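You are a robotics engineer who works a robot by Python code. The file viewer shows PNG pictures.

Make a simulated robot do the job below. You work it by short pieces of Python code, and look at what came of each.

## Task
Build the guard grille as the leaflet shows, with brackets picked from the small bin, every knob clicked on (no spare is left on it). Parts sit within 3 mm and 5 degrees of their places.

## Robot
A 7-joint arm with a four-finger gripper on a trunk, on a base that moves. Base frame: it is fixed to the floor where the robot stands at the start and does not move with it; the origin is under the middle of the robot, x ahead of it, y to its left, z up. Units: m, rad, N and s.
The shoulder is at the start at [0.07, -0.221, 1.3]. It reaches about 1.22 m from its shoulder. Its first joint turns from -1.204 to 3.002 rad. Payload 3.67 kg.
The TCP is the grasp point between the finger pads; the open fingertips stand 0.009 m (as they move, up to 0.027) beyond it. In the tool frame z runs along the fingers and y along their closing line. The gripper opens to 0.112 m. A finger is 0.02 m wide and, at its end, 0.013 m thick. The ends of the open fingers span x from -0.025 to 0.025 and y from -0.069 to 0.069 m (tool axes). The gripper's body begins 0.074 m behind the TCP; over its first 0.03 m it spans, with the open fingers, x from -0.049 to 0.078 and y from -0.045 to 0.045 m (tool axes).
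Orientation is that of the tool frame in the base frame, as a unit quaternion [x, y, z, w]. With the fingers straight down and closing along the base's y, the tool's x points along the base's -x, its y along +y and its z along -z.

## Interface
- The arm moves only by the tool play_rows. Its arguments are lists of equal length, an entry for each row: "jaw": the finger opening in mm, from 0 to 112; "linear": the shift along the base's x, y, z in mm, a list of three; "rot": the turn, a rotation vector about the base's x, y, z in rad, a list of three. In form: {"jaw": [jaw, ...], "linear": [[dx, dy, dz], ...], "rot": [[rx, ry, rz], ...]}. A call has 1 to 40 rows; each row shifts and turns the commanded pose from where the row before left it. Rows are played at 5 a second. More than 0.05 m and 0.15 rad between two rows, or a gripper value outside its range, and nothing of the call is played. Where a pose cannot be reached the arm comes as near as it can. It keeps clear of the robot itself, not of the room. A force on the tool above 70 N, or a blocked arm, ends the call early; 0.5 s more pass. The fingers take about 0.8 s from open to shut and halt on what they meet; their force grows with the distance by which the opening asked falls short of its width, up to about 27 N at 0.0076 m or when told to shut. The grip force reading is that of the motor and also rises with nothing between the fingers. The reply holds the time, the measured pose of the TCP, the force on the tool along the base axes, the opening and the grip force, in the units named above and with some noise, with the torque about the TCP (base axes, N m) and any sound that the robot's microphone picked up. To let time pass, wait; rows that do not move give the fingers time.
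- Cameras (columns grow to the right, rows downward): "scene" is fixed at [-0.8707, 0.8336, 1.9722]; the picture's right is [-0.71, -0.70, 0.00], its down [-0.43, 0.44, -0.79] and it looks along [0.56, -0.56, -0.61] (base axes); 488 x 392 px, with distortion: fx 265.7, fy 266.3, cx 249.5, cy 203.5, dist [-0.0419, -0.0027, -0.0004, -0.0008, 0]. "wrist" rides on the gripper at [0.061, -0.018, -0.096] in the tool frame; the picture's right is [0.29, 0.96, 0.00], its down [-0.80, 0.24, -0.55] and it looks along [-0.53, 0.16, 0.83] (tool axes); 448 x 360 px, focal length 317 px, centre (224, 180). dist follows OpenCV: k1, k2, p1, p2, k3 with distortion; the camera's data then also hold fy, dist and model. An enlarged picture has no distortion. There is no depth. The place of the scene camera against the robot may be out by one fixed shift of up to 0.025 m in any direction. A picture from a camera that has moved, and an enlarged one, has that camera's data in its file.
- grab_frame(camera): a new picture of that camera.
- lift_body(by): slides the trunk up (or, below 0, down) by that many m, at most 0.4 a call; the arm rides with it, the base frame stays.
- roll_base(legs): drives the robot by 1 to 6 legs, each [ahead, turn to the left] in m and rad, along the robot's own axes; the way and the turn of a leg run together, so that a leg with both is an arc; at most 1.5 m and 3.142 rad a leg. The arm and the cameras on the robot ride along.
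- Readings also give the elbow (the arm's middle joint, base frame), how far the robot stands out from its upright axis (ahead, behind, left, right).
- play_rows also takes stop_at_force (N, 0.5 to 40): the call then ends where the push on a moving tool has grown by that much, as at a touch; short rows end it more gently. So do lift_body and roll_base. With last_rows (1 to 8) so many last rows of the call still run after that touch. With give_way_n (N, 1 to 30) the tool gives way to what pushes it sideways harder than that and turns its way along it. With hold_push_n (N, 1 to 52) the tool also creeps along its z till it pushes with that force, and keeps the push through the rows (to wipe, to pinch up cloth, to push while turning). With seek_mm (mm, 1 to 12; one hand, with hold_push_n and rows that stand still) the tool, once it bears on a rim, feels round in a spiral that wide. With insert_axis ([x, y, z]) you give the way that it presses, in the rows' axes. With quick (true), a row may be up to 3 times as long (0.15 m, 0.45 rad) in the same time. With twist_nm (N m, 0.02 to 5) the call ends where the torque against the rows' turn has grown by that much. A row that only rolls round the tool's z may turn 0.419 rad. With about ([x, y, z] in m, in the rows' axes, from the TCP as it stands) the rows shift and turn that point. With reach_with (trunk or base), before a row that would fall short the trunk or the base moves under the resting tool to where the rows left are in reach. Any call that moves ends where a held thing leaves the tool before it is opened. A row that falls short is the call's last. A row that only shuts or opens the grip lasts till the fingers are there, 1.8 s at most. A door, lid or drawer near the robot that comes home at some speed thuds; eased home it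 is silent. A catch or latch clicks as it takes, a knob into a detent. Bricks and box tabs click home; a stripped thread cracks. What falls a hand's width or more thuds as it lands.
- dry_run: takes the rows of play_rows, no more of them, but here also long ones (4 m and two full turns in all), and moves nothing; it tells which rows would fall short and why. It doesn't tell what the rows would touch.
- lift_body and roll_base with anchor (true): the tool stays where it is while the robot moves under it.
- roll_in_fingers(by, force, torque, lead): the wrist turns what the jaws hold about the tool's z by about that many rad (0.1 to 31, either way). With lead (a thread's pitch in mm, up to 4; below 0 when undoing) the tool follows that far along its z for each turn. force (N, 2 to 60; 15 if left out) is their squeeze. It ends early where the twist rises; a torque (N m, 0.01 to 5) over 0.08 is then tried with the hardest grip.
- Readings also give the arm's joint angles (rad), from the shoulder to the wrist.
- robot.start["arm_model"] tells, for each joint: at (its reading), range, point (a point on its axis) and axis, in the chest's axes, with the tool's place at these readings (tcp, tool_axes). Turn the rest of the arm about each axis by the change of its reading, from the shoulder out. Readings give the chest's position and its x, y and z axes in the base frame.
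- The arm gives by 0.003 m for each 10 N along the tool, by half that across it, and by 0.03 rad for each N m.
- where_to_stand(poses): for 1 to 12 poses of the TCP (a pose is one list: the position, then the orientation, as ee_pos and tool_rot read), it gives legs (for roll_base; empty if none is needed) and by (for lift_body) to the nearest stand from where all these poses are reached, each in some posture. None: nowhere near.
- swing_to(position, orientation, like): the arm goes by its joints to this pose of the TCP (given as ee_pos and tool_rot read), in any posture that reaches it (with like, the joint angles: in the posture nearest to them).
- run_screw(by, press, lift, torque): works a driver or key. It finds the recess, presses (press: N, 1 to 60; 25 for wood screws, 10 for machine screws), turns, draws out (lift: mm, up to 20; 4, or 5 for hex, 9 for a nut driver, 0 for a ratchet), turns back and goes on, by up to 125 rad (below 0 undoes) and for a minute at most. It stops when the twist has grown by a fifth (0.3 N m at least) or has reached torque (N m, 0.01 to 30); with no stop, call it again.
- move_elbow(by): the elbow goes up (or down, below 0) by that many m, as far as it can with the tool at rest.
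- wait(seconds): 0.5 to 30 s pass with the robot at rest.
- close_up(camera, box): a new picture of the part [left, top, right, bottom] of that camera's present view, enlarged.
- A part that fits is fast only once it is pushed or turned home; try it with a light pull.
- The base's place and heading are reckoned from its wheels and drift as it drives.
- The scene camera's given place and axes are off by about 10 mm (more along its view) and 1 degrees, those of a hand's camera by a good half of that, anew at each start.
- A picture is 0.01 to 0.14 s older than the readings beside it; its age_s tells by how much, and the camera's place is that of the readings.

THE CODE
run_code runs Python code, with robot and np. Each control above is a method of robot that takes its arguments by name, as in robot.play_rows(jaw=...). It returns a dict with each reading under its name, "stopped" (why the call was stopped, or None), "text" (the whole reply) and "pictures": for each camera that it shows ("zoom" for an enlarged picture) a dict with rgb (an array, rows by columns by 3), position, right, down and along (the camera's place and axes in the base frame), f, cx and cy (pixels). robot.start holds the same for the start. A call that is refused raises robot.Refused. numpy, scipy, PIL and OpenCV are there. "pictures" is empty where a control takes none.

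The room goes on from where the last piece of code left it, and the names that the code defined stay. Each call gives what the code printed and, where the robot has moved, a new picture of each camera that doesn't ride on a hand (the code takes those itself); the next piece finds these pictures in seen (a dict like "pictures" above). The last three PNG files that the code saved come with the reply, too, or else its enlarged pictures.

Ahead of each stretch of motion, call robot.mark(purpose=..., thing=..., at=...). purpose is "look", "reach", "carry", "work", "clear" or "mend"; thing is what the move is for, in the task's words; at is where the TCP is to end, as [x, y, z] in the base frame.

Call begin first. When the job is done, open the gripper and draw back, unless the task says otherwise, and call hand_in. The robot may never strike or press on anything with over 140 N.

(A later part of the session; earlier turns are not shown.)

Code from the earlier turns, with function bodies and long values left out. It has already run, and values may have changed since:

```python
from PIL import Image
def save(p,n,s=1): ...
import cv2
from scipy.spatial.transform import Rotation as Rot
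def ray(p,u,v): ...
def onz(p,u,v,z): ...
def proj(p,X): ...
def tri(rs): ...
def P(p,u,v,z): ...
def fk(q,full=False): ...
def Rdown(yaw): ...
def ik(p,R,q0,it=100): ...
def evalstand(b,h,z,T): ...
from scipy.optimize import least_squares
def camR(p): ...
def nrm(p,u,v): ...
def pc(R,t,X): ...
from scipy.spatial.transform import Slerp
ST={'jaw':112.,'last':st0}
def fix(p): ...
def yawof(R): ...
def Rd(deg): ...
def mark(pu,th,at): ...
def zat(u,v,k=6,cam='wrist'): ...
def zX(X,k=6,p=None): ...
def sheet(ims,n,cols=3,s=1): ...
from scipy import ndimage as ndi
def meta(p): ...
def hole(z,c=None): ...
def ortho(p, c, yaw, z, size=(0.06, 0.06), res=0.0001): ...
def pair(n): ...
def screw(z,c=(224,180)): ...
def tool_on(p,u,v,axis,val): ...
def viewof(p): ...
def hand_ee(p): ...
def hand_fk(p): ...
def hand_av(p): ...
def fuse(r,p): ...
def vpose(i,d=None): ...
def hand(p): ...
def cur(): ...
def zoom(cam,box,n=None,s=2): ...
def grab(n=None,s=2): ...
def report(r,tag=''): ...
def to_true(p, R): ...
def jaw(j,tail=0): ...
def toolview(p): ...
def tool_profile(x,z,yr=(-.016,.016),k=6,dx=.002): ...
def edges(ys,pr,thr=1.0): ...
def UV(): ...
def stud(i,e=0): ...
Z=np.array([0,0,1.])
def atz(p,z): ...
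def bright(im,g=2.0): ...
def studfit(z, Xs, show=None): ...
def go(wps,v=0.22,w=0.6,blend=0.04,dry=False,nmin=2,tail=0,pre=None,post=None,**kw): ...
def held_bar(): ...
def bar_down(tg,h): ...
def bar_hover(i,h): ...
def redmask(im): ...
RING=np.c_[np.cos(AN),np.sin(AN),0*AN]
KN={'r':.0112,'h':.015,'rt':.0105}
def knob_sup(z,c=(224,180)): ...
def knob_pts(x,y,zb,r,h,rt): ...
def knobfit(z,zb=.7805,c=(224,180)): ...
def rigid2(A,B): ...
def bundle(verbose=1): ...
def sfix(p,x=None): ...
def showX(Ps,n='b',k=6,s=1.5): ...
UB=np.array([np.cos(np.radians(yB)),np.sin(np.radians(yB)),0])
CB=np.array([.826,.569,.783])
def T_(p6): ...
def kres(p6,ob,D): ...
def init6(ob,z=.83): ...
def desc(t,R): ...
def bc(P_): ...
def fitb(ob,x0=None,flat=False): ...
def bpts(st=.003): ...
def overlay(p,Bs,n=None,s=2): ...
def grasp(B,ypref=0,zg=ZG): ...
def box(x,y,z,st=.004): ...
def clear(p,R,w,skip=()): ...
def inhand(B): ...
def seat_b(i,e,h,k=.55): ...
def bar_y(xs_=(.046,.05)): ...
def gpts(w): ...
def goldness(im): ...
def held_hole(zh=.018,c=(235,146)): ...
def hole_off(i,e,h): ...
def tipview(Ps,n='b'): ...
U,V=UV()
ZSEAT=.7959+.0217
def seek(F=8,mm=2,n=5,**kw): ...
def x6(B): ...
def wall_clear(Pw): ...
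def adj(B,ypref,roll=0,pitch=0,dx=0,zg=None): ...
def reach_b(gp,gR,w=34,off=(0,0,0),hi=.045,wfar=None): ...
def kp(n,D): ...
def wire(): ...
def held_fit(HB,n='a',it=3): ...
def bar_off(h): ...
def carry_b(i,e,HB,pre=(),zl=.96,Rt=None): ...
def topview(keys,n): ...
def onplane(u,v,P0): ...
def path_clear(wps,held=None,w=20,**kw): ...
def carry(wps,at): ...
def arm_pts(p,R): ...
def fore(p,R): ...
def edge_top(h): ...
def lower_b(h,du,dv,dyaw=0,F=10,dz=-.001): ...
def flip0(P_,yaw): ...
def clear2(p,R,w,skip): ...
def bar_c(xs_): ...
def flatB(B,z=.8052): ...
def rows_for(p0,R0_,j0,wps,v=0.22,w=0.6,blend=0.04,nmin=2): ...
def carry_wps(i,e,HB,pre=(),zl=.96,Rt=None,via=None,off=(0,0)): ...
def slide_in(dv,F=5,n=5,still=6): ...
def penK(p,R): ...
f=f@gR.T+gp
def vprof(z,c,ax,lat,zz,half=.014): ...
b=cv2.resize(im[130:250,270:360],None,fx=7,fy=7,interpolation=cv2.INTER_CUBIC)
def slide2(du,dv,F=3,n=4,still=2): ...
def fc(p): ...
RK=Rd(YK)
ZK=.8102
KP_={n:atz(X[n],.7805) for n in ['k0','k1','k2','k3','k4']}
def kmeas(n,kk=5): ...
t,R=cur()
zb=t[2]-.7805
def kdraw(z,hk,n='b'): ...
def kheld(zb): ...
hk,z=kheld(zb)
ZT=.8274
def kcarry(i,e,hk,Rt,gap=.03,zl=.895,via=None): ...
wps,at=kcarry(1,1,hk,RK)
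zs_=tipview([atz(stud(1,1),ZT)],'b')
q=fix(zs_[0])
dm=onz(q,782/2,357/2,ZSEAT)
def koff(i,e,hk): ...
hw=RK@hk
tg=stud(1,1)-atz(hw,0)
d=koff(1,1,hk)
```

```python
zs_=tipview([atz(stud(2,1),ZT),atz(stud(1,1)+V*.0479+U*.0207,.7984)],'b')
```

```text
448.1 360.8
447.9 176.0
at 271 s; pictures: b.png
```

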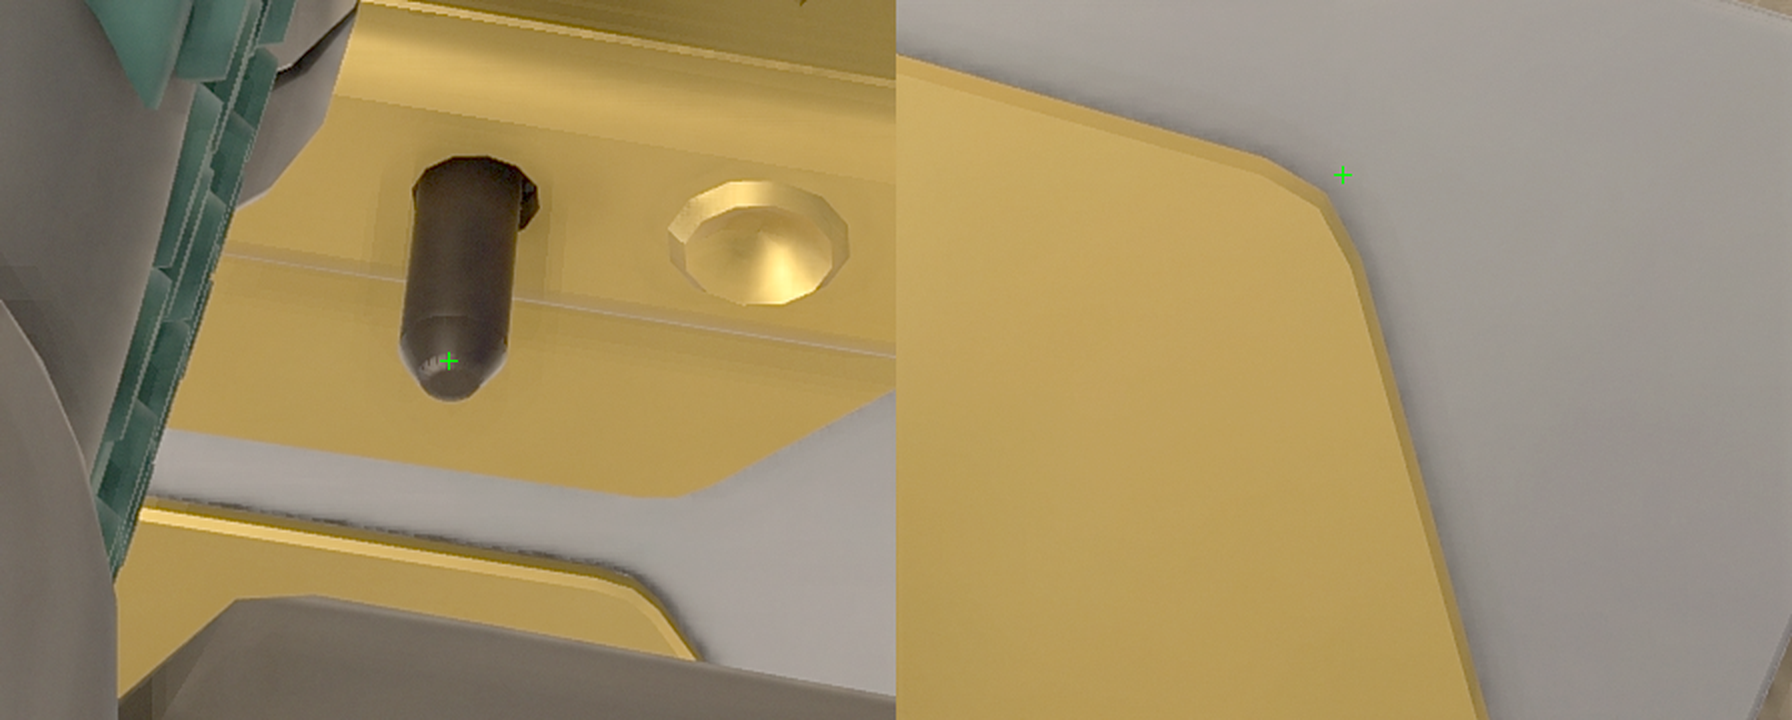

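```python
mark('work','knob',at)
ST['cp']=ST['cp']+d*.6
r=go([(atz(tg,ZT+.001-hw[2]),RK,0),(atz(tg,ZSEAT-.003-hw[2]),RK,0)],v=.018,blend=.0005,stop_at_force=8)
koff(1,1,hk);print(r['text'])
hk2,z=kheld(zb);p=grab('w')
```

```text
t 272.2 p [0.6299 0.4597 0.847 ] yaw -74.82 F [1.5, -0.3, 7.6] M [0.05, -0.13, -0.02] w 0.0173 g 26.9 q [ 1.67  1.18  0.96  1.94  1.4   1.08 -0.08]  ['heard: snap']
   err mm [-0.3  0.7  2.4] mrad [ 4.1 -1.9  3.1]
knob off (x,y) true -0.2 0.8  cmd 0.0 0.0  bottom z 0.8170
time: 272.2
ee_pos: [0.6299, 0.4603, 0.8465]
tool_rot: [0.608, 0.794, 0.002, 0.0]
wrist_force: [1.5, -0.3, 7.6]
torque: [0.05, -0.13, -0.02]
gripper_width: 0.0173
grip_force: 26.9
joint angles: [1.669, 1.183, 0.965, 1.939, 1.403, 1.075, -0.077]
elbow: [0.6709, 0.039, 1.3012]
joints allow a turn about the tool's z of: [2.967, -2.793]
trunk travel left (down, up): [-0.748, 0.092]
robot x, y, heading: [-0.068, 0.1829, 0.972]
stands out: [0.684, 0.28, 0.3, 0.784]
chest position: [-0.0658, 0.1851, 1.3002]
chest axes: [[0.5636, 0.8261, 0.0004], [-0.8261, 0.5636, 0.0004], [0.0001, -0.0005, 1.0]]
heard: snap
knob in hand [ 0.9  -0.57 29.93] res [ 2.1  0.3  1.1 -0.2  1.4 -0.1 -1.3  0.8  1.2  2.1]
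at 272 s; pictures: scene, w.png
```

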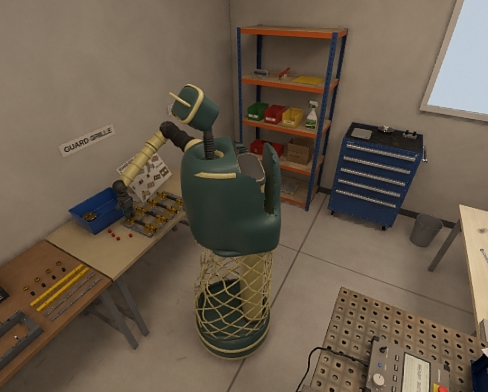

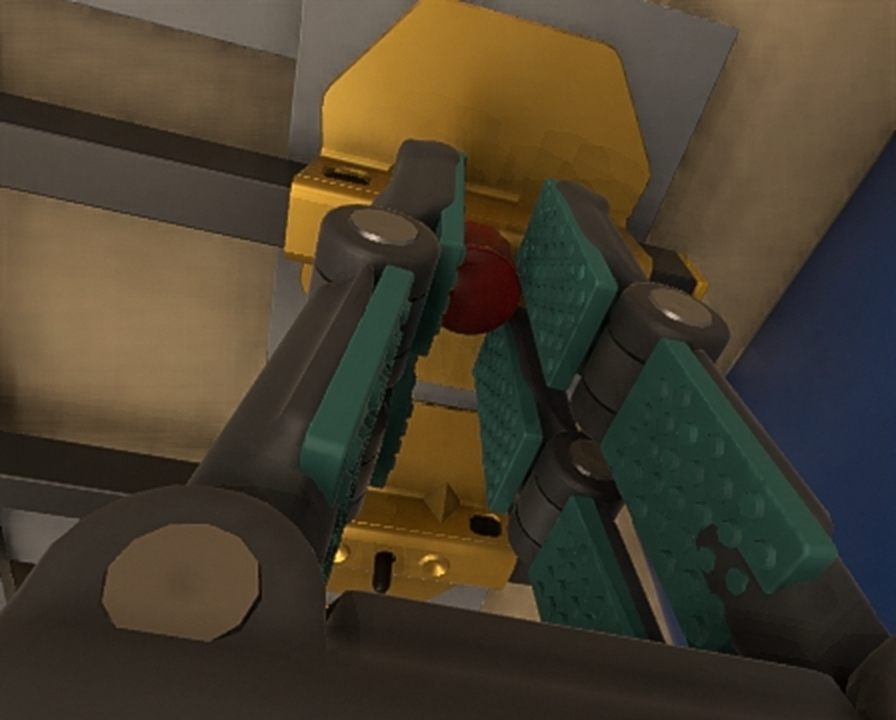

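```python
def pull(dz=.0042):
    z0=cur()[0][2]
    r=go([(ST['cp']+Z*dz,ST['cR'],0)],v=.02,tail=2);print('rose %.1f mm, Fz %.1f'%((cur()[0][2]-z0)*1e3,r['wrist_force'][2]));return r
r=pull()
```

```text
t 273.3 p [0.6299 0.4595 0.8469] yaw -74.72 F [-0.6, 3.5, 0.5] M [0.12, -0.02, 0.01] w 0.0173 g 26.7 q [ 1.67  1.19  0.96  1.94  1.4   1.07 -0.08]  ['mean force: [-0.33, 3.65, 0.3]']
   err mm [-0.3  0.5 -1.8] mrad [6.3 1.1 4.9]
rose -0.0 mm, Fz 0.5
at 273 s; pictures: scene
```

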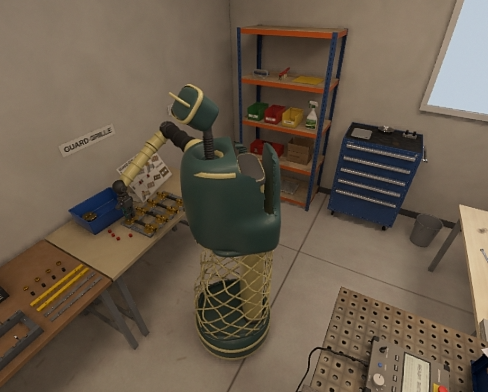

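```python
r=pull(.0025)
```

```text
t 274.2 p [0.6298 0.4594 0.8467] yaw -74.87 F [1.8, 6.1, -3.3] M [0.14, -0.16, -0.02] w 0.0173 g 27.1 q [ 1.67  1.19  0.96  1.94  1.4   1.08 -0.07]  ['mean force: [1.55, 5.35, -4.33]']
   err mm [-0.4  0.4 -4.5] mrad [ 6.2 -2.3  2.3]
rose -0.2 mm, Fz -3.3
at 274 s; pictures: scene
```

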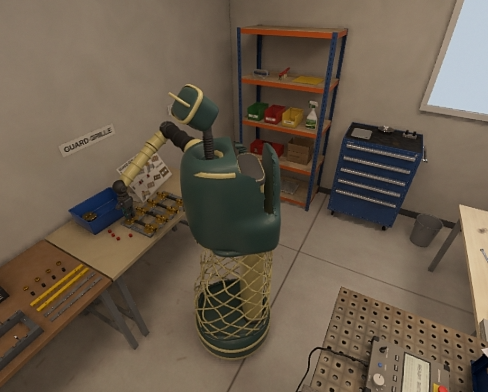

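```python
def kreach(kp_,Rk=None,zl=.89,w=32,zend=None,v=.22):
    Rk=RK if Rk is None else Rk;zend=ZK if zend is None else zend
    mark('clear','knob',atz(ST['cp'],.87));jaw(w)
    p0=ST['cp'].copy();d=(kp_-p0)*[1,1,0];L=np.linalg.norm(d);d/=L;Rm=Slerp([0,1],Rot.from_matrix([ST['cR'],Rk]))
    wps=[(atz(p0,.872),ST['cR'],w),(atz(p0+d*min(.04,L*.25),zl),Rm(.15).as_matrix(),w),(atz(kp_-d*min(.03,L*.2),zl-.005),Rm(.95).as_matrix(),w),(atz(kp_,ZK+.03),Rk,w,.13),(atz(kp_,zend),Rk,w,.05)]
    mark('reach','knob',atz(kp_,ZK));r=go(wps,v=v,w=.72,blend=.02)
    t,R=cur();print('knob in tool',np.round(R.T@(atz(kp_,.7805)-t)*1e3,1));return r
r=kreach(KP_['k0'])
p=grab('w');kf=kmeas('k0');t,R=cur();print(R.T@(kf-t))
sc=zoom('scene',[118,184,198,242]);save(sc,'b',2)
```

```text
t 275.8 p [0.6293 0.46   0.8472] yaw -74.78 F [-0.7, 0.6, -0.4] M [-0.02, -0.02, -0.04] w 0.0321 g 0.1 q [ 1.67  1.18  0.96  1.94  1.4   1.08 -0.07]  ['mean force: [0.33, -0.11, -0.23]']
 t 278.4 p [0.5026 0.5309 0.8093] yaw -74.80 F [-0.4, 0.4, -0.3] M [0.03, -0.01, -0.02] w 0.0321 g 0.0 q [1.58 0.96 0.97 2.   1.31 1.04 0.26]  
   err mm [-0.8  1.4 -0.9] mrad [-0.4  4.3  3.5]
knob in tool [-1.6  0.5 28.8]
k0 [0.5031 0.5305 0.7805] 1.07 [-0.3  1.1  0. ]
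[-0.0005  0.0006  0.0288]
at 278 s; pictures: scene, w.png, b.png
```

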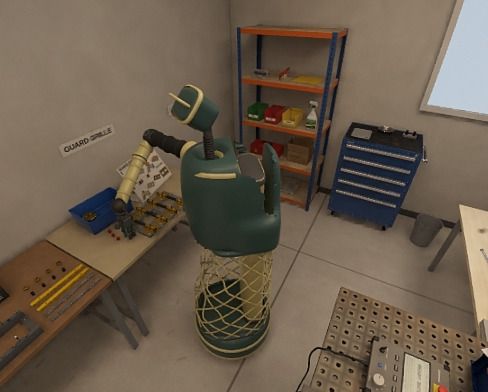

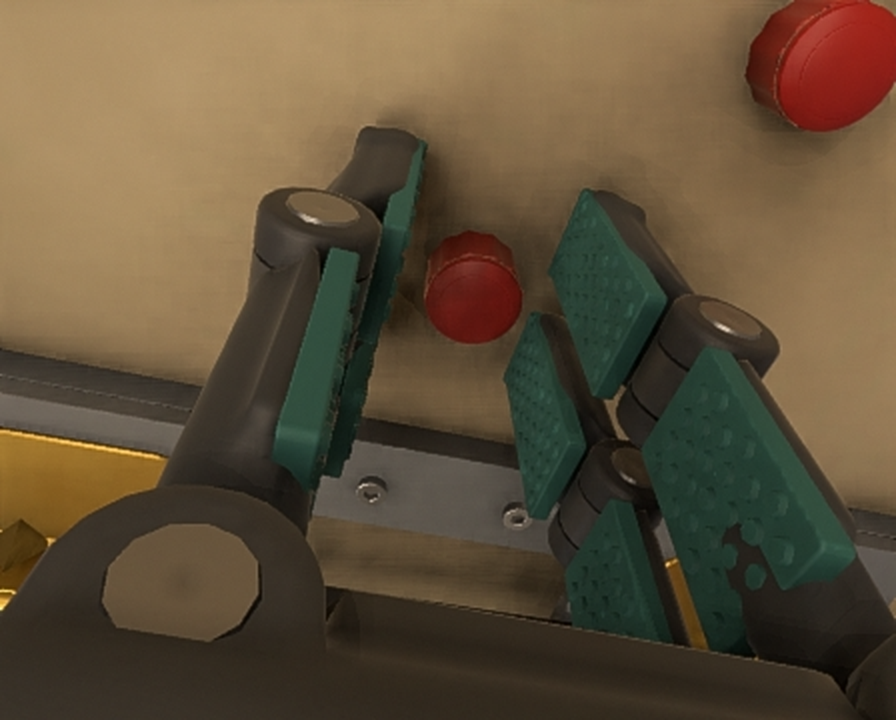

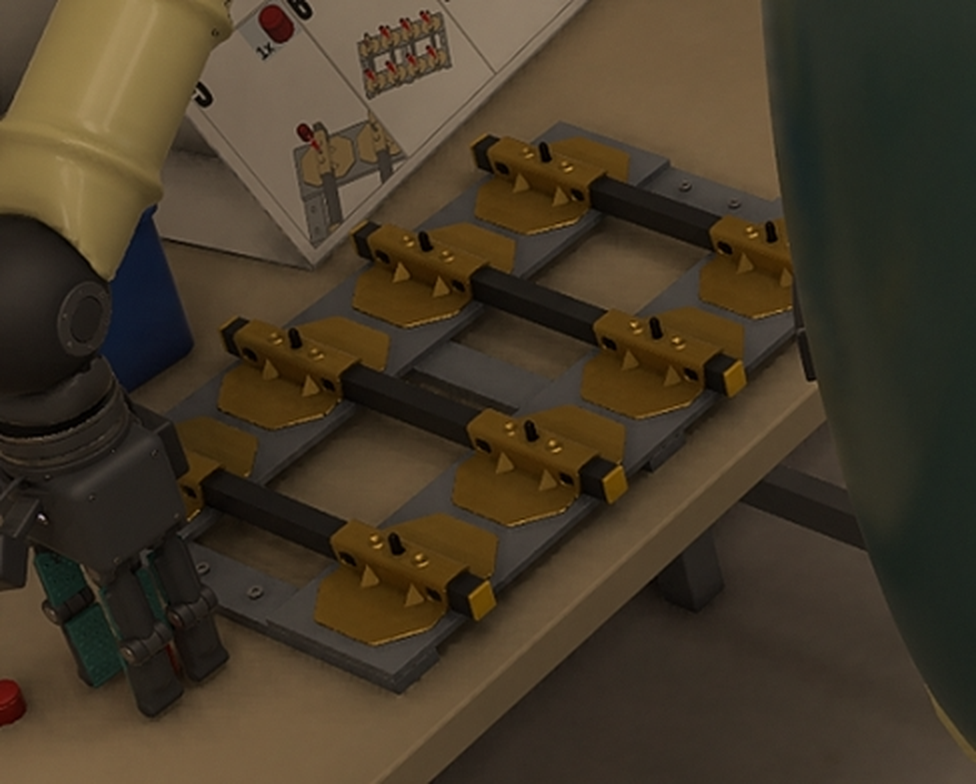

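```python
KP_['k2']=kmeas('k2',4) if False else KP_['k2']
def kgo(i,e,Rt=None,reb=.5,zl=.89,v=.2):
    global hk,hw,tg,at
    Rt=RK if Rt is None else Rt
    r=jaw(0);t,R=cur();zb=t[2]-.7805;hk,z=kheld(zb)
    assert .016<r['gripper_width']<.0195 and np.hypot(hk[0]-.0009,hk[1]+.0005)<.001
    ST['cp']=ST['cp']+(t-ST['cp'])*reb
    hw=Rt@hk;tg=stud(i,e)-atz(hw,0);p0=ST['cp'].copy();d=(tg-p0)*[1,1,0];L=np.linalg.norm(d);d/=L;Rm=Slerp([0,1],Rot.from_matrix([ST['cR'],Rt]))
    wps=[(atz(p0,.86),ST['cR'],0),(atz(p0+d*min(.04,L*.25),zl),Rm(.15).as_matrix(),0),(atz(tg-d*min(.03,L*.25),zl+.005),Rm(.95).as_matrix(),0),(atz(tg,ZT+.016-hw[2]),Rt,0,.08),(atz(tg,ZT+.003-hw[2]),Rt,0,.02)]
    at=atz(tg,ZSEAT-hw[2]);mark('carry','knob',at)
    r=go(wps,v=v,w=.7,blend=.02,tail=1);return koff(i,e,hk)
def kpush(i,e,d,g=.6):
    mark('work','knob',at);ST['cp']=ST['cp']+d*g;Rt=ST['cR']
    r=go([(atz(tg,ZT+.001-hw[2]),Rt,0),(atz(tg,ZSEAT-.0035-hw[2]),Rt,0)],v=.018,blend=.0005,stop_at_force=14)
    koff(i,e,hk);return r
d=kgo(1,-1)
p=grab('w')
```

```text
t 278.9 p [0.5027 0.5305 0.8091] yaw -74.83 F [-0.3, 0.1, 0.1] M [-0.03, 0.04, 0.01] w 0.0171 g 26.8 q [1.58 0.96 0.97 2.   1.31 1.04 0.26]  ['mean force: [0.02, 0.33, 0.26]']
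knob in hand [ 0.87 -0.64 28.56] res [ 1.9  1.8 -0.2  0.9  0.1  0.3 -2.8  1.4  1.1  2.7]
 t 281.8 p [0.4576 0.4043 0.8589] yaw -74.81 F [0.0, 1.0, 0.3] M [-0.02, 0.04, 0.0] w 0.0171 g 27.2 q [1.66 1.2  0.91 2.31 1.18 1.13 0.33]  
   err mm [-1.2 -0.2 -0.1] mrad [-0.9  4.2  3.3]
knob off (x,y) true -1.3 -0.2  cmd 0.0 0.0  bottom z 0.8303
at 282 s; pictures: scene, w.png
```

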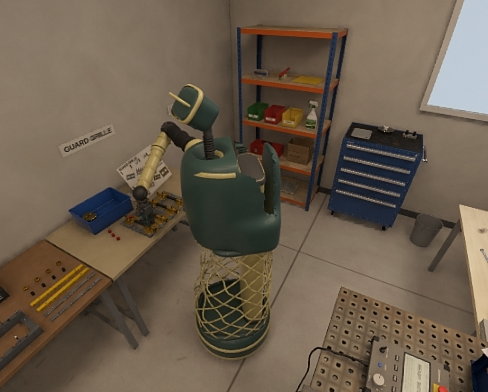

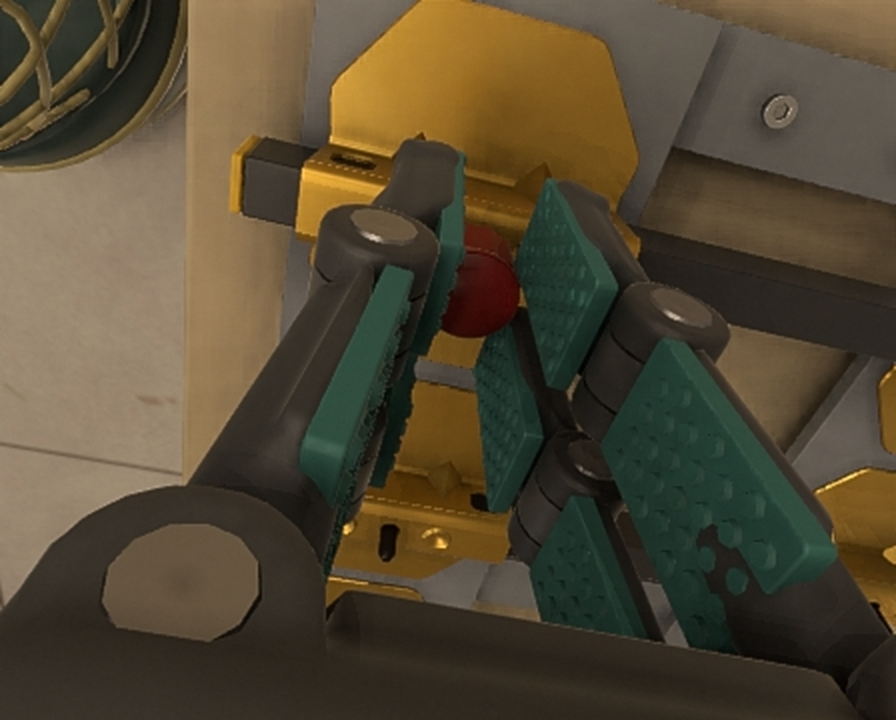

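```python
r=kpush(1,-1,d)
if 'snap' in r['text']:
    t,R=cur();r=pull(float(t[2]-ST['cp'][2]+.0045))
p=grab('w')
```

```text
t 283.6 p [0.4577 0.4052 0.8461] yaw -74.82 F [-2.9, 0.8, 9.0] M [0.02, 0.07, -0.02] w 0.0171 g 26.4 q [1.64 1.19 0.9  2.3  1.16 1.11 0.33]  ['heard: snap']
   err mm [-1.1  0.7  3.5] mrad [2.  4.3 3.2]
knob off (x,y) true -1.2 0.8  cmd 0.0 0.0  bottom z 0.8176
 t 284.9 p [0.4581 0.4042 0.8507] yaw -74.78 F [1.3, 2.0, 0.5] M [0.08, -0.01, 0.01] w 0.0171 g 26.8 q [1.65 1.19 0.9  2.31 1.17 1.12 0.33]  ['mean force: [0.37, 1.44, 0.52]', 'heard: pop']
   err mm [-0.7 -0.3  0. ] mrad [1.4 4.5 3.8]
rose 4.5 mm, Fz 0.5
at 285 s; pictures: scene, w.png
```

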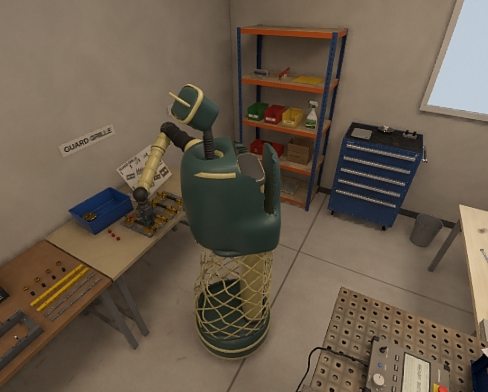

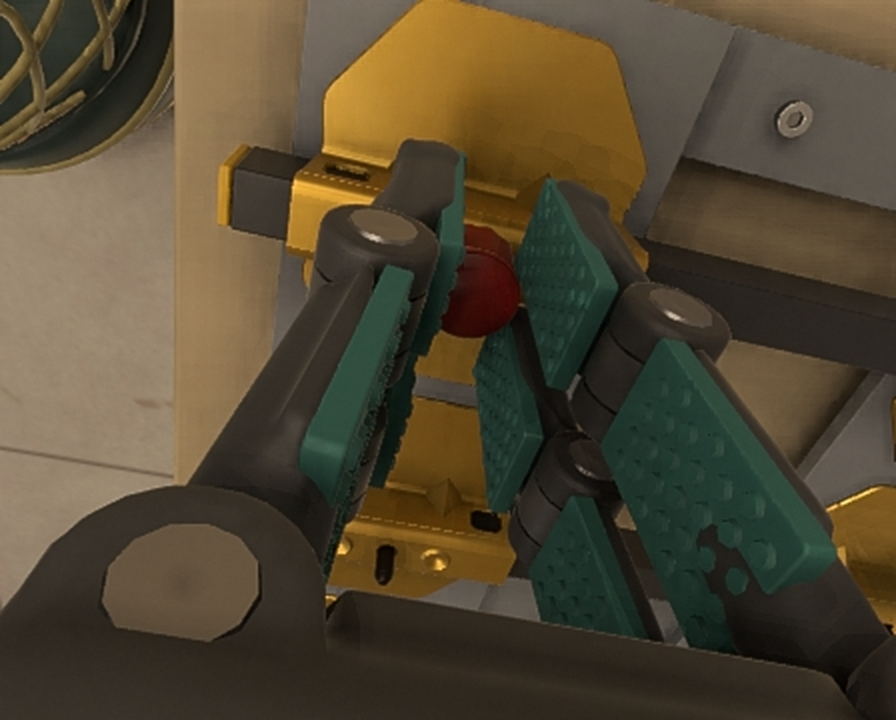

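```python
mark('work','knob',at)
hk2,z=kheld(hk[2])
r=go([(atz(ST['cp'],ZT+.003-hw[2]),RK,0)],v=.04,tail=1)
d=koff(1,-1,hk)
ST['cp']=ST['cp']+d*.5
r=go([(atz(tg,ZT+.001-hw[2]),RK,0),(atz(tg,ZSEAT-.006-hw[2]),RK,0)],v=.018,blend=.0005,stop_at_force=22,tail=1)
koff(1,-1,hk);hk2,z=kheld(hk[2])
```

```text
knob in hand [ 0.85 -0.71 28.56] res [ 3.4  2.7 -0.2  0.6 -0.2  0.8 -1.9  0.9  1.4  2.6]
 t 286.0 p [0.4589 0.4042 0.8589] yaw -74.85 F [-0.3, -0.5, -0.5] M [-0.03, -0.03, -0.02] w 0.0171 g 26.5 q [1.67 1.2  0.9  2.31 1.18 1.13 0.33]  
   err mm [ 0.  -0.3 -0. ] mrad [-1.4  4.8  2.7]
knob off (x,y) true -0.1 -0.3  cmd 0.0 0.0  bottom z 0.8304
 t 288.0 p [0.4583 0.4044 0.847 ] yaw -74.78 F [-3.5, 1.9, 17.6] M [-0.08, 0.16, 0.0] w 0.0169 g 26.8 q [1.62 1.19 0.92 2.3  1.16 1.12 0.33]  ['heard: snap']
   err mm [-0.5 -0.1  6.8] mrad [0.7 6.8 3.8]
knob off (x,y) true -0.7 -0.1  cmd 0.0 0.0  bottom z 0.8184
knob in hand [ 0.87 -0.65 28.56] res [ 3.5  2.7 -0.2  0.9  0.1  0.1 -1.1  1.2  1.5  2.5]
at 288 s; pictures: scene, 817_zoom.png, 822_zoom.png
```

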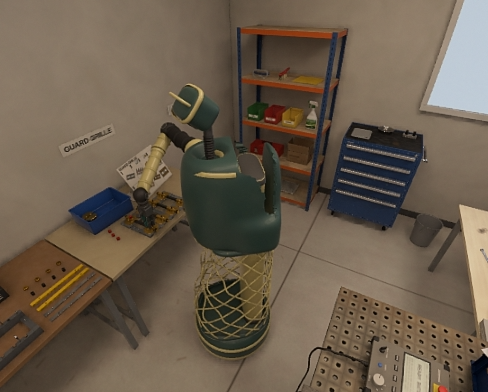

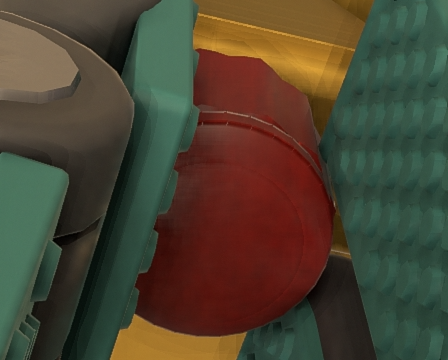

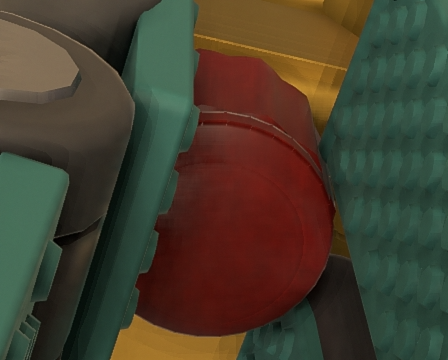

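```python
zs0=.8464
r=pull(float(zs0-ST['cp'][2]+.002))
if 'pop' not in r['text']:
    r=pull(.0015)
```

```text
t 289.5 p [0.4586 0.4046 0.8467] yaw -74.79 F [-4.5, 5.2, -4.7] M [0.03, 0.24, 0.02] w 0.017 g 26.6 q [1.62 1.19 0.92 2.3  1.17 1.11 0.32]  ['mean force: [-5.44, 5.08, -5.22]']
   err mm [-0.2  0.1 -1.7] mrad [-0.9 10.5  3.8]
rose -0.3 mm, Fz -4.7
 t 290.4 p [0.4586 0.4045 0.8467] yaw -74.96 F [-5.5, 5.3, -7.0] M [0.06, 0.23, -0.02] w 0.017 g 26.6 q [1.62 1.19 0.92 2.3  1.17 1.11 0.32]  ['mean force: [-5.42, 5.54, -7.54]']
   err mm [-0.2  0.1 -3.2] mrad [-0.9 10.8  0.7]
rose -0.0 mm, Fz -7.0
at 290 s; pictures: scene
```

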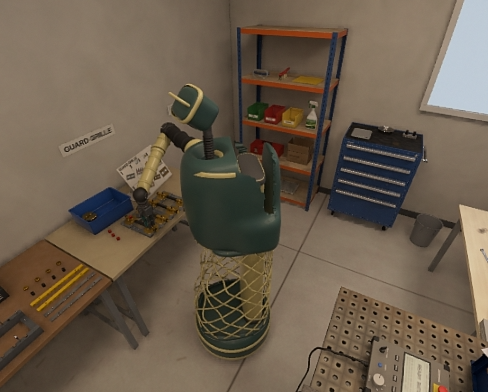

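```python
def kpush(i,e,d,g=.6):
    mark('work','knob',at);ST['cp']=ST['cp']+d*g;Rt=ST['cR']
    r=go([(atz(tg,ZT+.001-hw[2]),Rt,0),(atz(tg,ZSEAT-.0045-hw[2]),Rt,0)],v=.018,blend=.0005,stop_at_force=20)
    koff(i,e,hk);return r
def ktest(r):
    F0=r['wrist_force'][2];t,R=cur();dz=float(np.clip((F0+3.5)/2.6e3,.002,t[2]-ST['cp'][2]+.0022))
    r=pull(dz);mf=float(r['mean force'][2]) if 'mean force' in r else r['wrist_force'][2]
    if 'pop' not in r['text'] and mf>-2.2: r=pull((mf+4)/1.8e3)
    return 'pop' not in r['text']
r=kreach(KP_['k2'],zend=ZK+.0005)
print('popped' if 'pop' in r['text'] else '')
p=grab('w');kf=kmeas('k2');t,R=cur();print(R.T@(kf-t))
sc=zoom('scene',[118,184,198,242]);save(sc,'b',2)
```

```text
t 291.9 p [0.4596 0.4039 0.8465] yaw -75.02 F [0.0, 0.2, -0.2] M [0.02, -0.02, -0.06] w 0.0323 g 0.0 q [1.63 1.19 0.92 2.29 1.18 1.11 0.32]  ['mean force: [-0.87, 0.62, 0.34]']
 t 294.9 p [0.5327 0.5976 0.8112] yaw -74.96 F [0.1, -0.9, -0.4] M [0.03, 0.0, -0.02] w 0.0323 g 0.1 q [1.58 0.86 1.01 1.84 1.41 1.03 0.17]  
   err mm [ 0.7 -0.4  0.5] mrad [1.  1.  0.6]
knob in tool [ 0.6 -0.5 30.7]

k2 [0.5315 0.5995 0.7805] 1.37 [-0.6  1.4  0. ]
[ 0.0021 -0.0007  0.0307]
at 295 s; pictures: scene, w.png, b.png
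```

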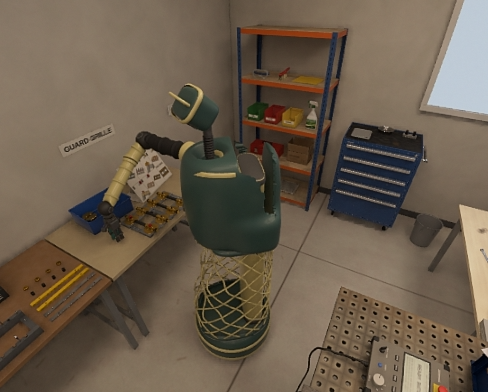

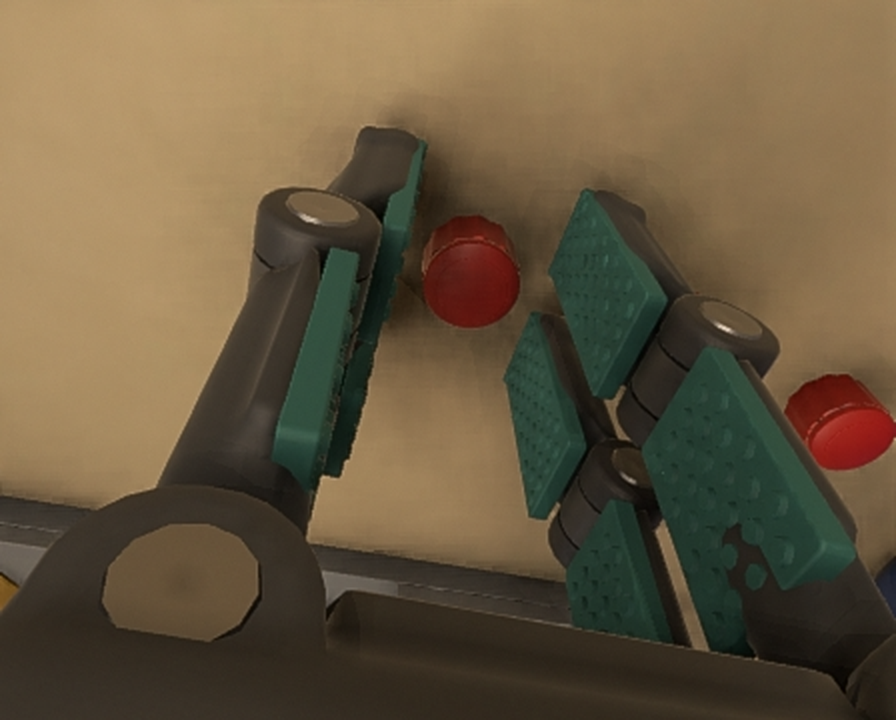

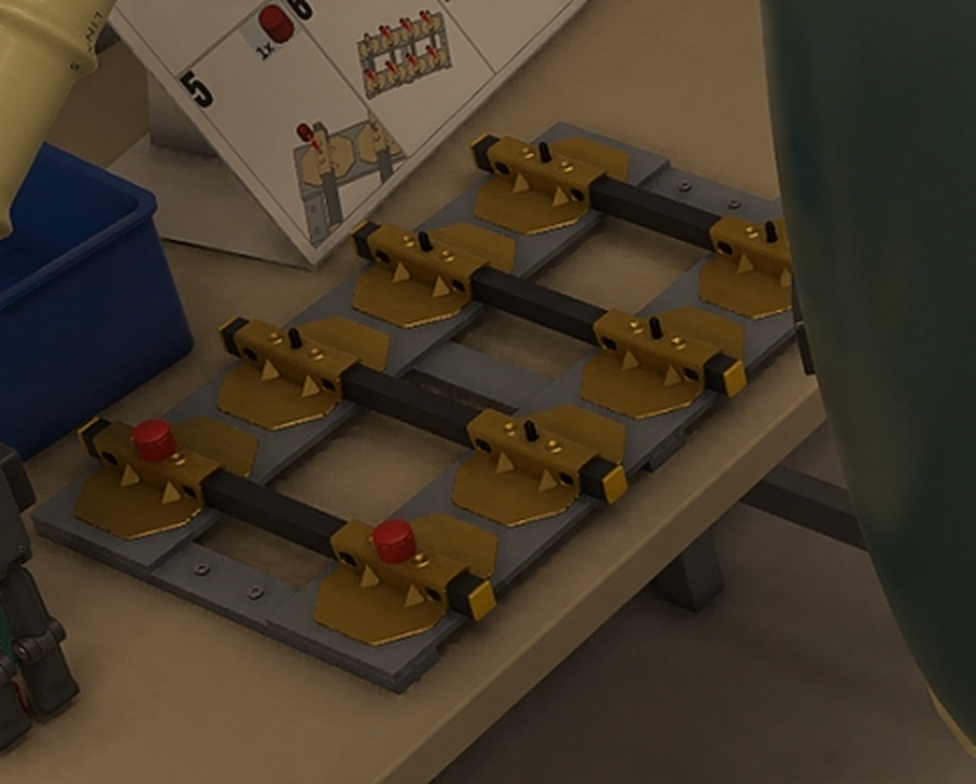

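```python
d=kgo(2,-1)
if np.linalg.norm(d)<.0022:
    r=kpush(2,-1,d)
    if 'snap' in r['text']: print('holds',ktest(r))
p=grab('w')
```

```text
t 295.4 p [0.5329 0.5985 0.8107] yaw -75.01 F [-0.3, 0.2, 0.1] M [0.0, 0.02, 0.01] w 0.0176 g 27.0 q [1.57 0.85 1.01 1.84 1.41 1.03 0.17]  ['mean force: [-0.01, 0.09, -0.18]']
knob in hand [ 0.23 -0.14 30.24] res [ 4.5 -0.3  0.7  0.3  1.1 -1.6 -0.2  1.   0.3  1.1]
 t 299.2 p [0.4897 0.3039 0.8611] yaw -75.02 F [0.7, 0.7, 0.3] M [0.0, 0.01, 0.02] w 0.017 g 27.2 q [1.72 1.49 0.83 2.39 1.12 1.17 0.13]  
   err mm [-0.4 -1.   0.5] mrad [ 2.7  1.3 -0.3]
knob off (x,y) true -0.4 -0.9  cmd 0.0 0.0  bottom z 0.8309
 t 301.1 p [0.4895 0.3052 0.8473] yaw -74.94 F [-1.9, -2.1, 13.7] M [-0.09, 0.04, -0.04] w 0.017 g 26.9 q [1.71 1.47 0.81 2.37 1.11 1.14 0.14]  ['heard: snap']
   err mm [-0.6  0.3  3.9] mrad [0.8 2.  1. ]
knob off (x,y) true -0.7 0.3  cmd 0.0 0.0  bottom z 0.8170
 t 302.4 p [0.4896 0.305  0.8475] yaw -74.99 F [-2.2, 1.8, -3.9] M [-0.05, 0.12, -0.01] w 0.017 g 26.9 q [1.71 1.47 0.81 2.37 1.11 1.14 0.14]  ['mean force: [-2.42, 1.95, -4.74]']
   err mm [-0.4  0.1 -1.9] mrad [1.  5.3 0.2]
rose 0.3 mm, Fz -3.9
holds True
at 302 s; pictures: scene, w.png
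```

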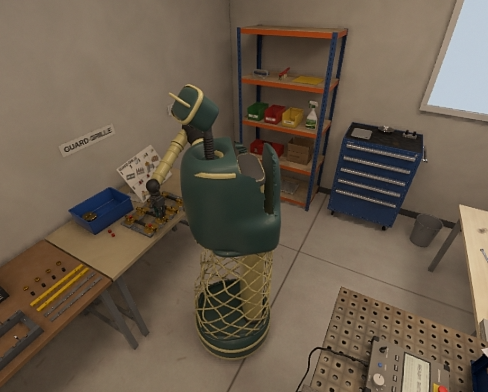

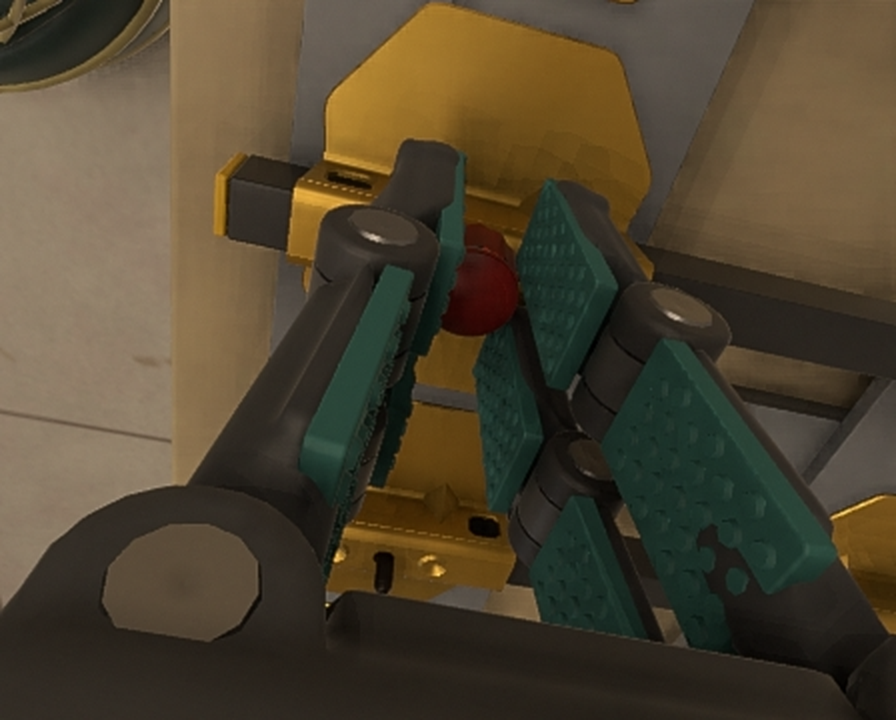

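```python
for n in ('k3','k4'): KP_[n]=KP_[n]+np.array([-.0004,.0007,0])
r=kreach(KP_['k3'])
p=grab('w');kf=kmeas('k3');t,R=cur();print(R.T@(kf-t))
```

```text
t 303.9 p [0.4914 0.3044 0.8479] yaw -75.03 F [-0.4, -0.2, 1.1] M [0.0, 0.01, 0.02] w 0.0324 g 0.0 q [1.71 1.47 0.81 2.36 1.12 1.13 0.13]  ['mean force: [-0.62, 0.47, 0.47]']
 t 307.2 p [0.5843 0.6094 0.8107] yaw -75.02 F [-0.1, -0.6, 0.5] M [-0.02, -0.02, -0.02] w 0.0324 g 0.1 q [1.62 0.85 0.96 1.74 1.5  1.   0.04]  
   err mm [-0.2  0.4  0.5] mrad [ 0.8  0.9 -0.3]
knob in tool [-0.5  0.1 30.2]
k3 [0.5841 0.6104 0.7805] 1.21 [-0.4  1.4  0. ]
[0.001  0.0001 0.0302]
at 307 s; pictures: scene, w.png
```

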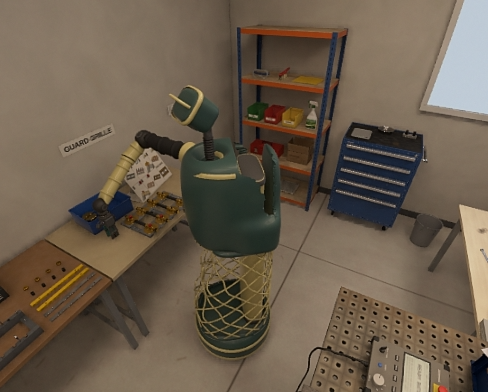

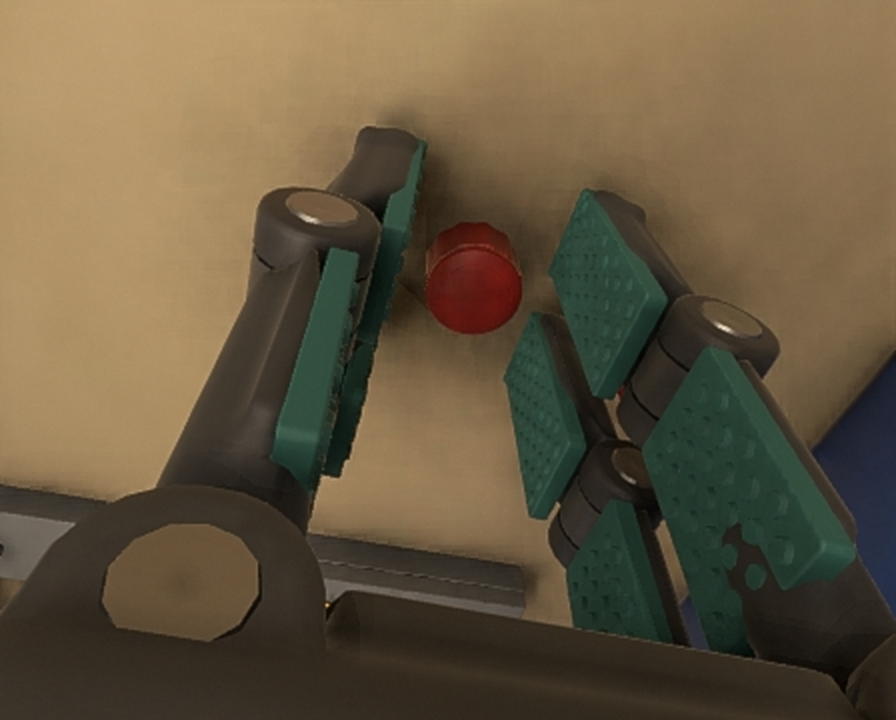

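```python
d=kgo(2,1)
if np.linalg.norm(d)<.0022:
    r=kpush(2,1,d)
    if 'snap' in r['text']: print('holds',ktest(r))
p=grab('w')
# room at the last knob on the left, beside the bin
kp_=KP_['k4'];f,b=gpts(32)
print('k4 finger, body to bin',wall_clear(f@RK.T+atz(kp_,ZK)),wall_clear(b@RK.T+atz(kp_,ZK)))
```

```text
t 308.0 p [0.584  0.6092 0.8107] yaw -75.02 F [0.2, 0.2, -0.2] M [0.0, 0.0, -0.02] w 0.0171 g 26.9 q [1.62 0.85 0.96 1.74 1.5  1.   0.04]  ['mean force: [0.14, -0.14, 0.01]']
knob in hand [-0.39  0.12 30.22] res [-0.5 -0.7 -2.4  0.2  1.   2.8 -2.3 -0.8 -0.1 -0.4]
Traceback (most recent call last):
  File "code171", line 1, in <module>
    d=kgo(2,1)
  File "code164", line 6, in kgo
    assert .016<r['gripper_width']<.0195 and np.hypot(hk[0]-.0009,hk[1]+.0005)<.001
           ^^^^^^^^^^^^^^^^^^^^^^^^^^^^^^^^^^^^^^^^^^^^^^^^^^^^^^^^^^^^^^^^^^^^^^^^
AssertionError
at 308 s; pictures: scene, 859_zoom.png
```

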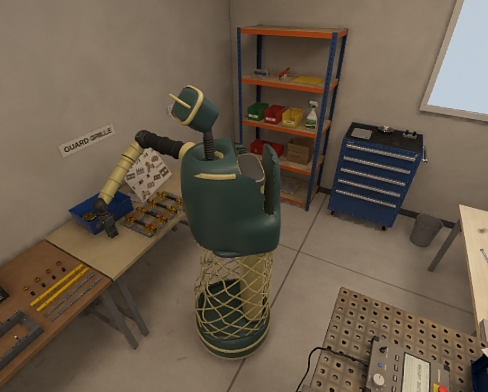

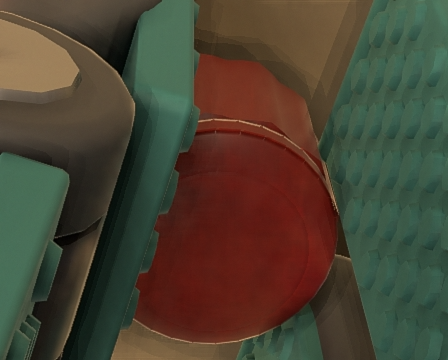

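```python
def kgo(i,e,Rt=None,reb=.5,zl=.89,v=.2,via=None):
    global hk,hw,tg,at
    Rt=RK if Rt is None else Rt
    r=jaw(0) if ST['jaw']>0 else ST['last'];t,R=cur();zb=t[2]-.7805;hk,z=kheld(zb)
    assert .016<r['gripper_width']<.0195 and np.hypot(hk[0]-.0003,hk[1]+.0002)<.0016
    ST['cp']=ST['cp']+(t-ST['cp'])*reb
    hw=Rt@hk;tg=stud(i,e)-atz(hw,0);p0=ST['cp'].copy();d=(tg-p0)*[1,1,0];L=np.linalg.norm(d);d/=L;Rm=Slerp([0,1],Rot.from_matrix([ST['cR'],Rt]))
    wps=[(atz(p0,.86),ST['cR'],0),(atz(p0+d*min(.04,L*.25),zl),Rm(.15).as_matrix(),0),(atz(tg-d*min(.03,L*.25),zl+.005),Rm(.95).as_matrix(),0),(atz(tg,ZT+.016-hw[2]),Rt,0,.08),(atz(tg,ZT+.003-hw[2]),Rt,0,.02)]
    if via is not None: wps=via+wps[2:]
    at=atz(tg,ZSEAT-hw[2]);mark('carry','knob',at)
    r=go(wps,v=v,w=.7,blend=.02,tail=1);return koff(i,e,hk)
d=kgo(2,1)
if np.linalg.norm(d)<.0022:
    r=kpush(2,1,d)
    if 'snap' in r['text']: print('holds',ktest(r))
p=grab('w')
kp_=KP_['k4'];f,b=gpts(32)
print('k4 finger, body to bin',wall_clear(f@RK.T+atz(kp_,ZK)),wall_clear(b@RK.T+atz(kp_,ZK)))
```

```text
knob in hand [-0.39  0.12 30.22] res [-0.5 -0.7 -2.4  0.2  1.   2.8 -2.3 -0.9 -0.1 -0.4]
 t 311.5 p [0.6618 0.3588 0.8609] yaw -75.03 F [0.0, -0.4, -0.8] M [0.05, -0.01, -0.01] w 0.0171 g 26.8 q [ 1.82  1.4   0.84  2.01  1.39  1.11 -0.22]  
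   err mm [ 0.7 -1.3  0.3] mrad [ 0.2  0.5 -0.6]
knob off (x,y) true 0.7 -1.3  cmd 0.0 0.0  bottom z 0.8307
 t 313.3 p [0.6617 0.3593 0.8455] yaw -75.03 F [3.7, -2.0, 4.6] M [-0.02, -0.13, 0.02] w 0.0171 g 26.6 q [ 1.8   1.38  0.82  2.    1.37  1.08 -0.21]  ['heard: snap']
   err mm [ 0.6 -0.8  2.2] mrad [-0.8 -4.5 -0.5]
knob off (x,y) true 0.7 -0.8  cmd 0.0 0.0  bottom z 0.8153
 t 314.2 p [0.6619 0.36   0.8458] yaw -75.01 F [3.4, -3.7, 0.4] M [-0.07, -0.14, 0.02] w 0.0171 g 26.3 q [ 1.8   1.38  0.82  2.    1.37  1.08 -0.21]  ['mean force: [2.29, -2.85, -0.03]']
   err mm [ 0.8 -0.1 -0.7] mrad [-1.1 -3.9 -0.2]
rose 0.3 mm, Fz 0.4
 t 315.1 p [0.6617 0.3598 0.8456] yaw -74.87 F [0.0, -2.0, -6.4] M [-0.06, -0.07, 0.05] w 0.0171 g 26.5 q [ 1.8   1.38  0.82  2.    1.38  1.08 -0.21]  ['mean force: [-0.64, -1.68, -6.42]']
   err mm [ 0.6 -0.3 -3.1] mrad [-3.1 -3.3  2.3]
rose -0.2 mm, Fz -6.4
holds True
k4 finger, body to bin -0.028176976758302212 -0.0028000000000000247
at 315 s; pictures: scene, w.png
```

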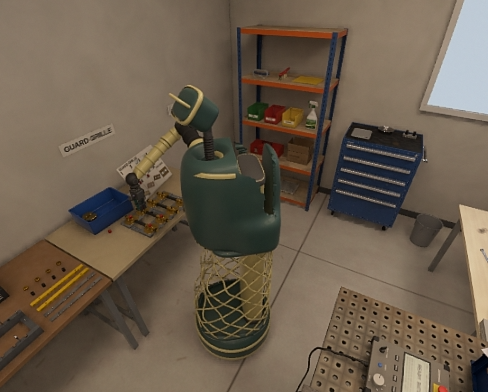

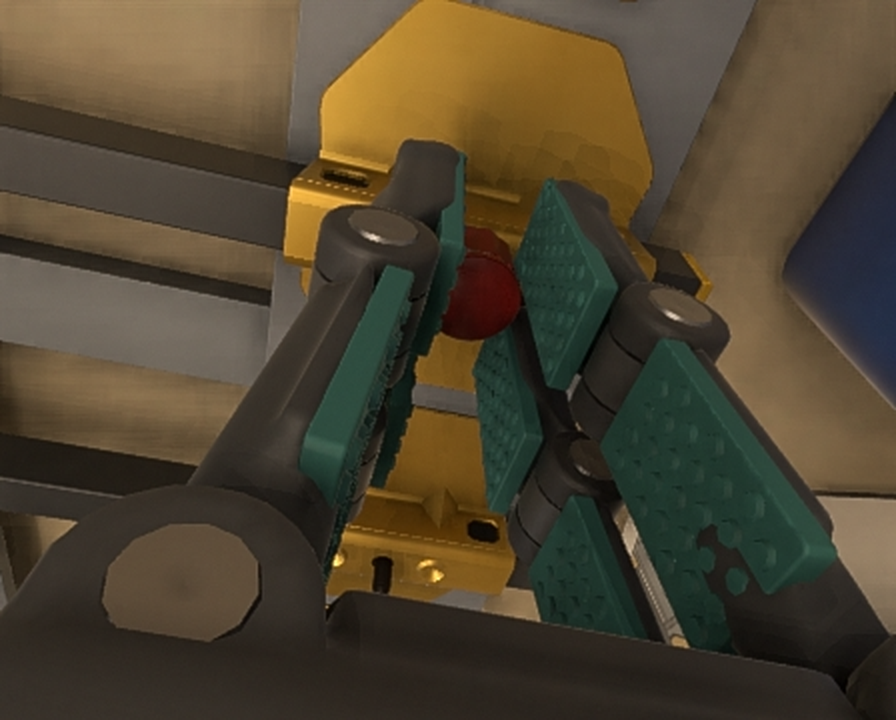

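```python
kp_=KP_['k4']-UB*.0015
print(bc(kp_), bc(b@RK.T+atz(kp_,ZK))[0] if False else (((b@RK.T+atz(kp_,ZK))-CB)@UB).max())
r=kreach(kp_)
p=grab('w');kf=kmeas('k4');t,R=cur();print(R.T@(kf-t))
```

```text
[-0.1776  0.0881  0.7805] -0.13187415985096876
 t 316.6 p [0.662  0.3596 0.846 ] yaw -74.79 F [0.3, 0.0, 0.2] M [0.05, 0.01, 0.0] w 0.0324 g 0.1 q [ 1.8   1.38  0.82  2.    1.38  1.08 -0.21]  ['mean force: [-0.5, -1.03, -0.42]']
 t 319.6 p [0.6322 0.6112 0.8094] yaw -74.87 F [0.3, -0.4, -0.5] M [0.02, 0.02, 0.0] w 0.0324 g 0.0 q [ 1.65  0.85  0.92  1.65  1.58  0.98 -0.08]  
   err mm [ 0.   0.  -0.8] mrad [1.3 4.6 2.3]
knob in tool [-0.1  0.1 28.9]
k4 [0.6339 0.6127 0.7805] 0.96 [0.2 1.1 0. ]
[0.0009 0.0021 0.0289]
at 320 s; pictures: scene, w.png
```

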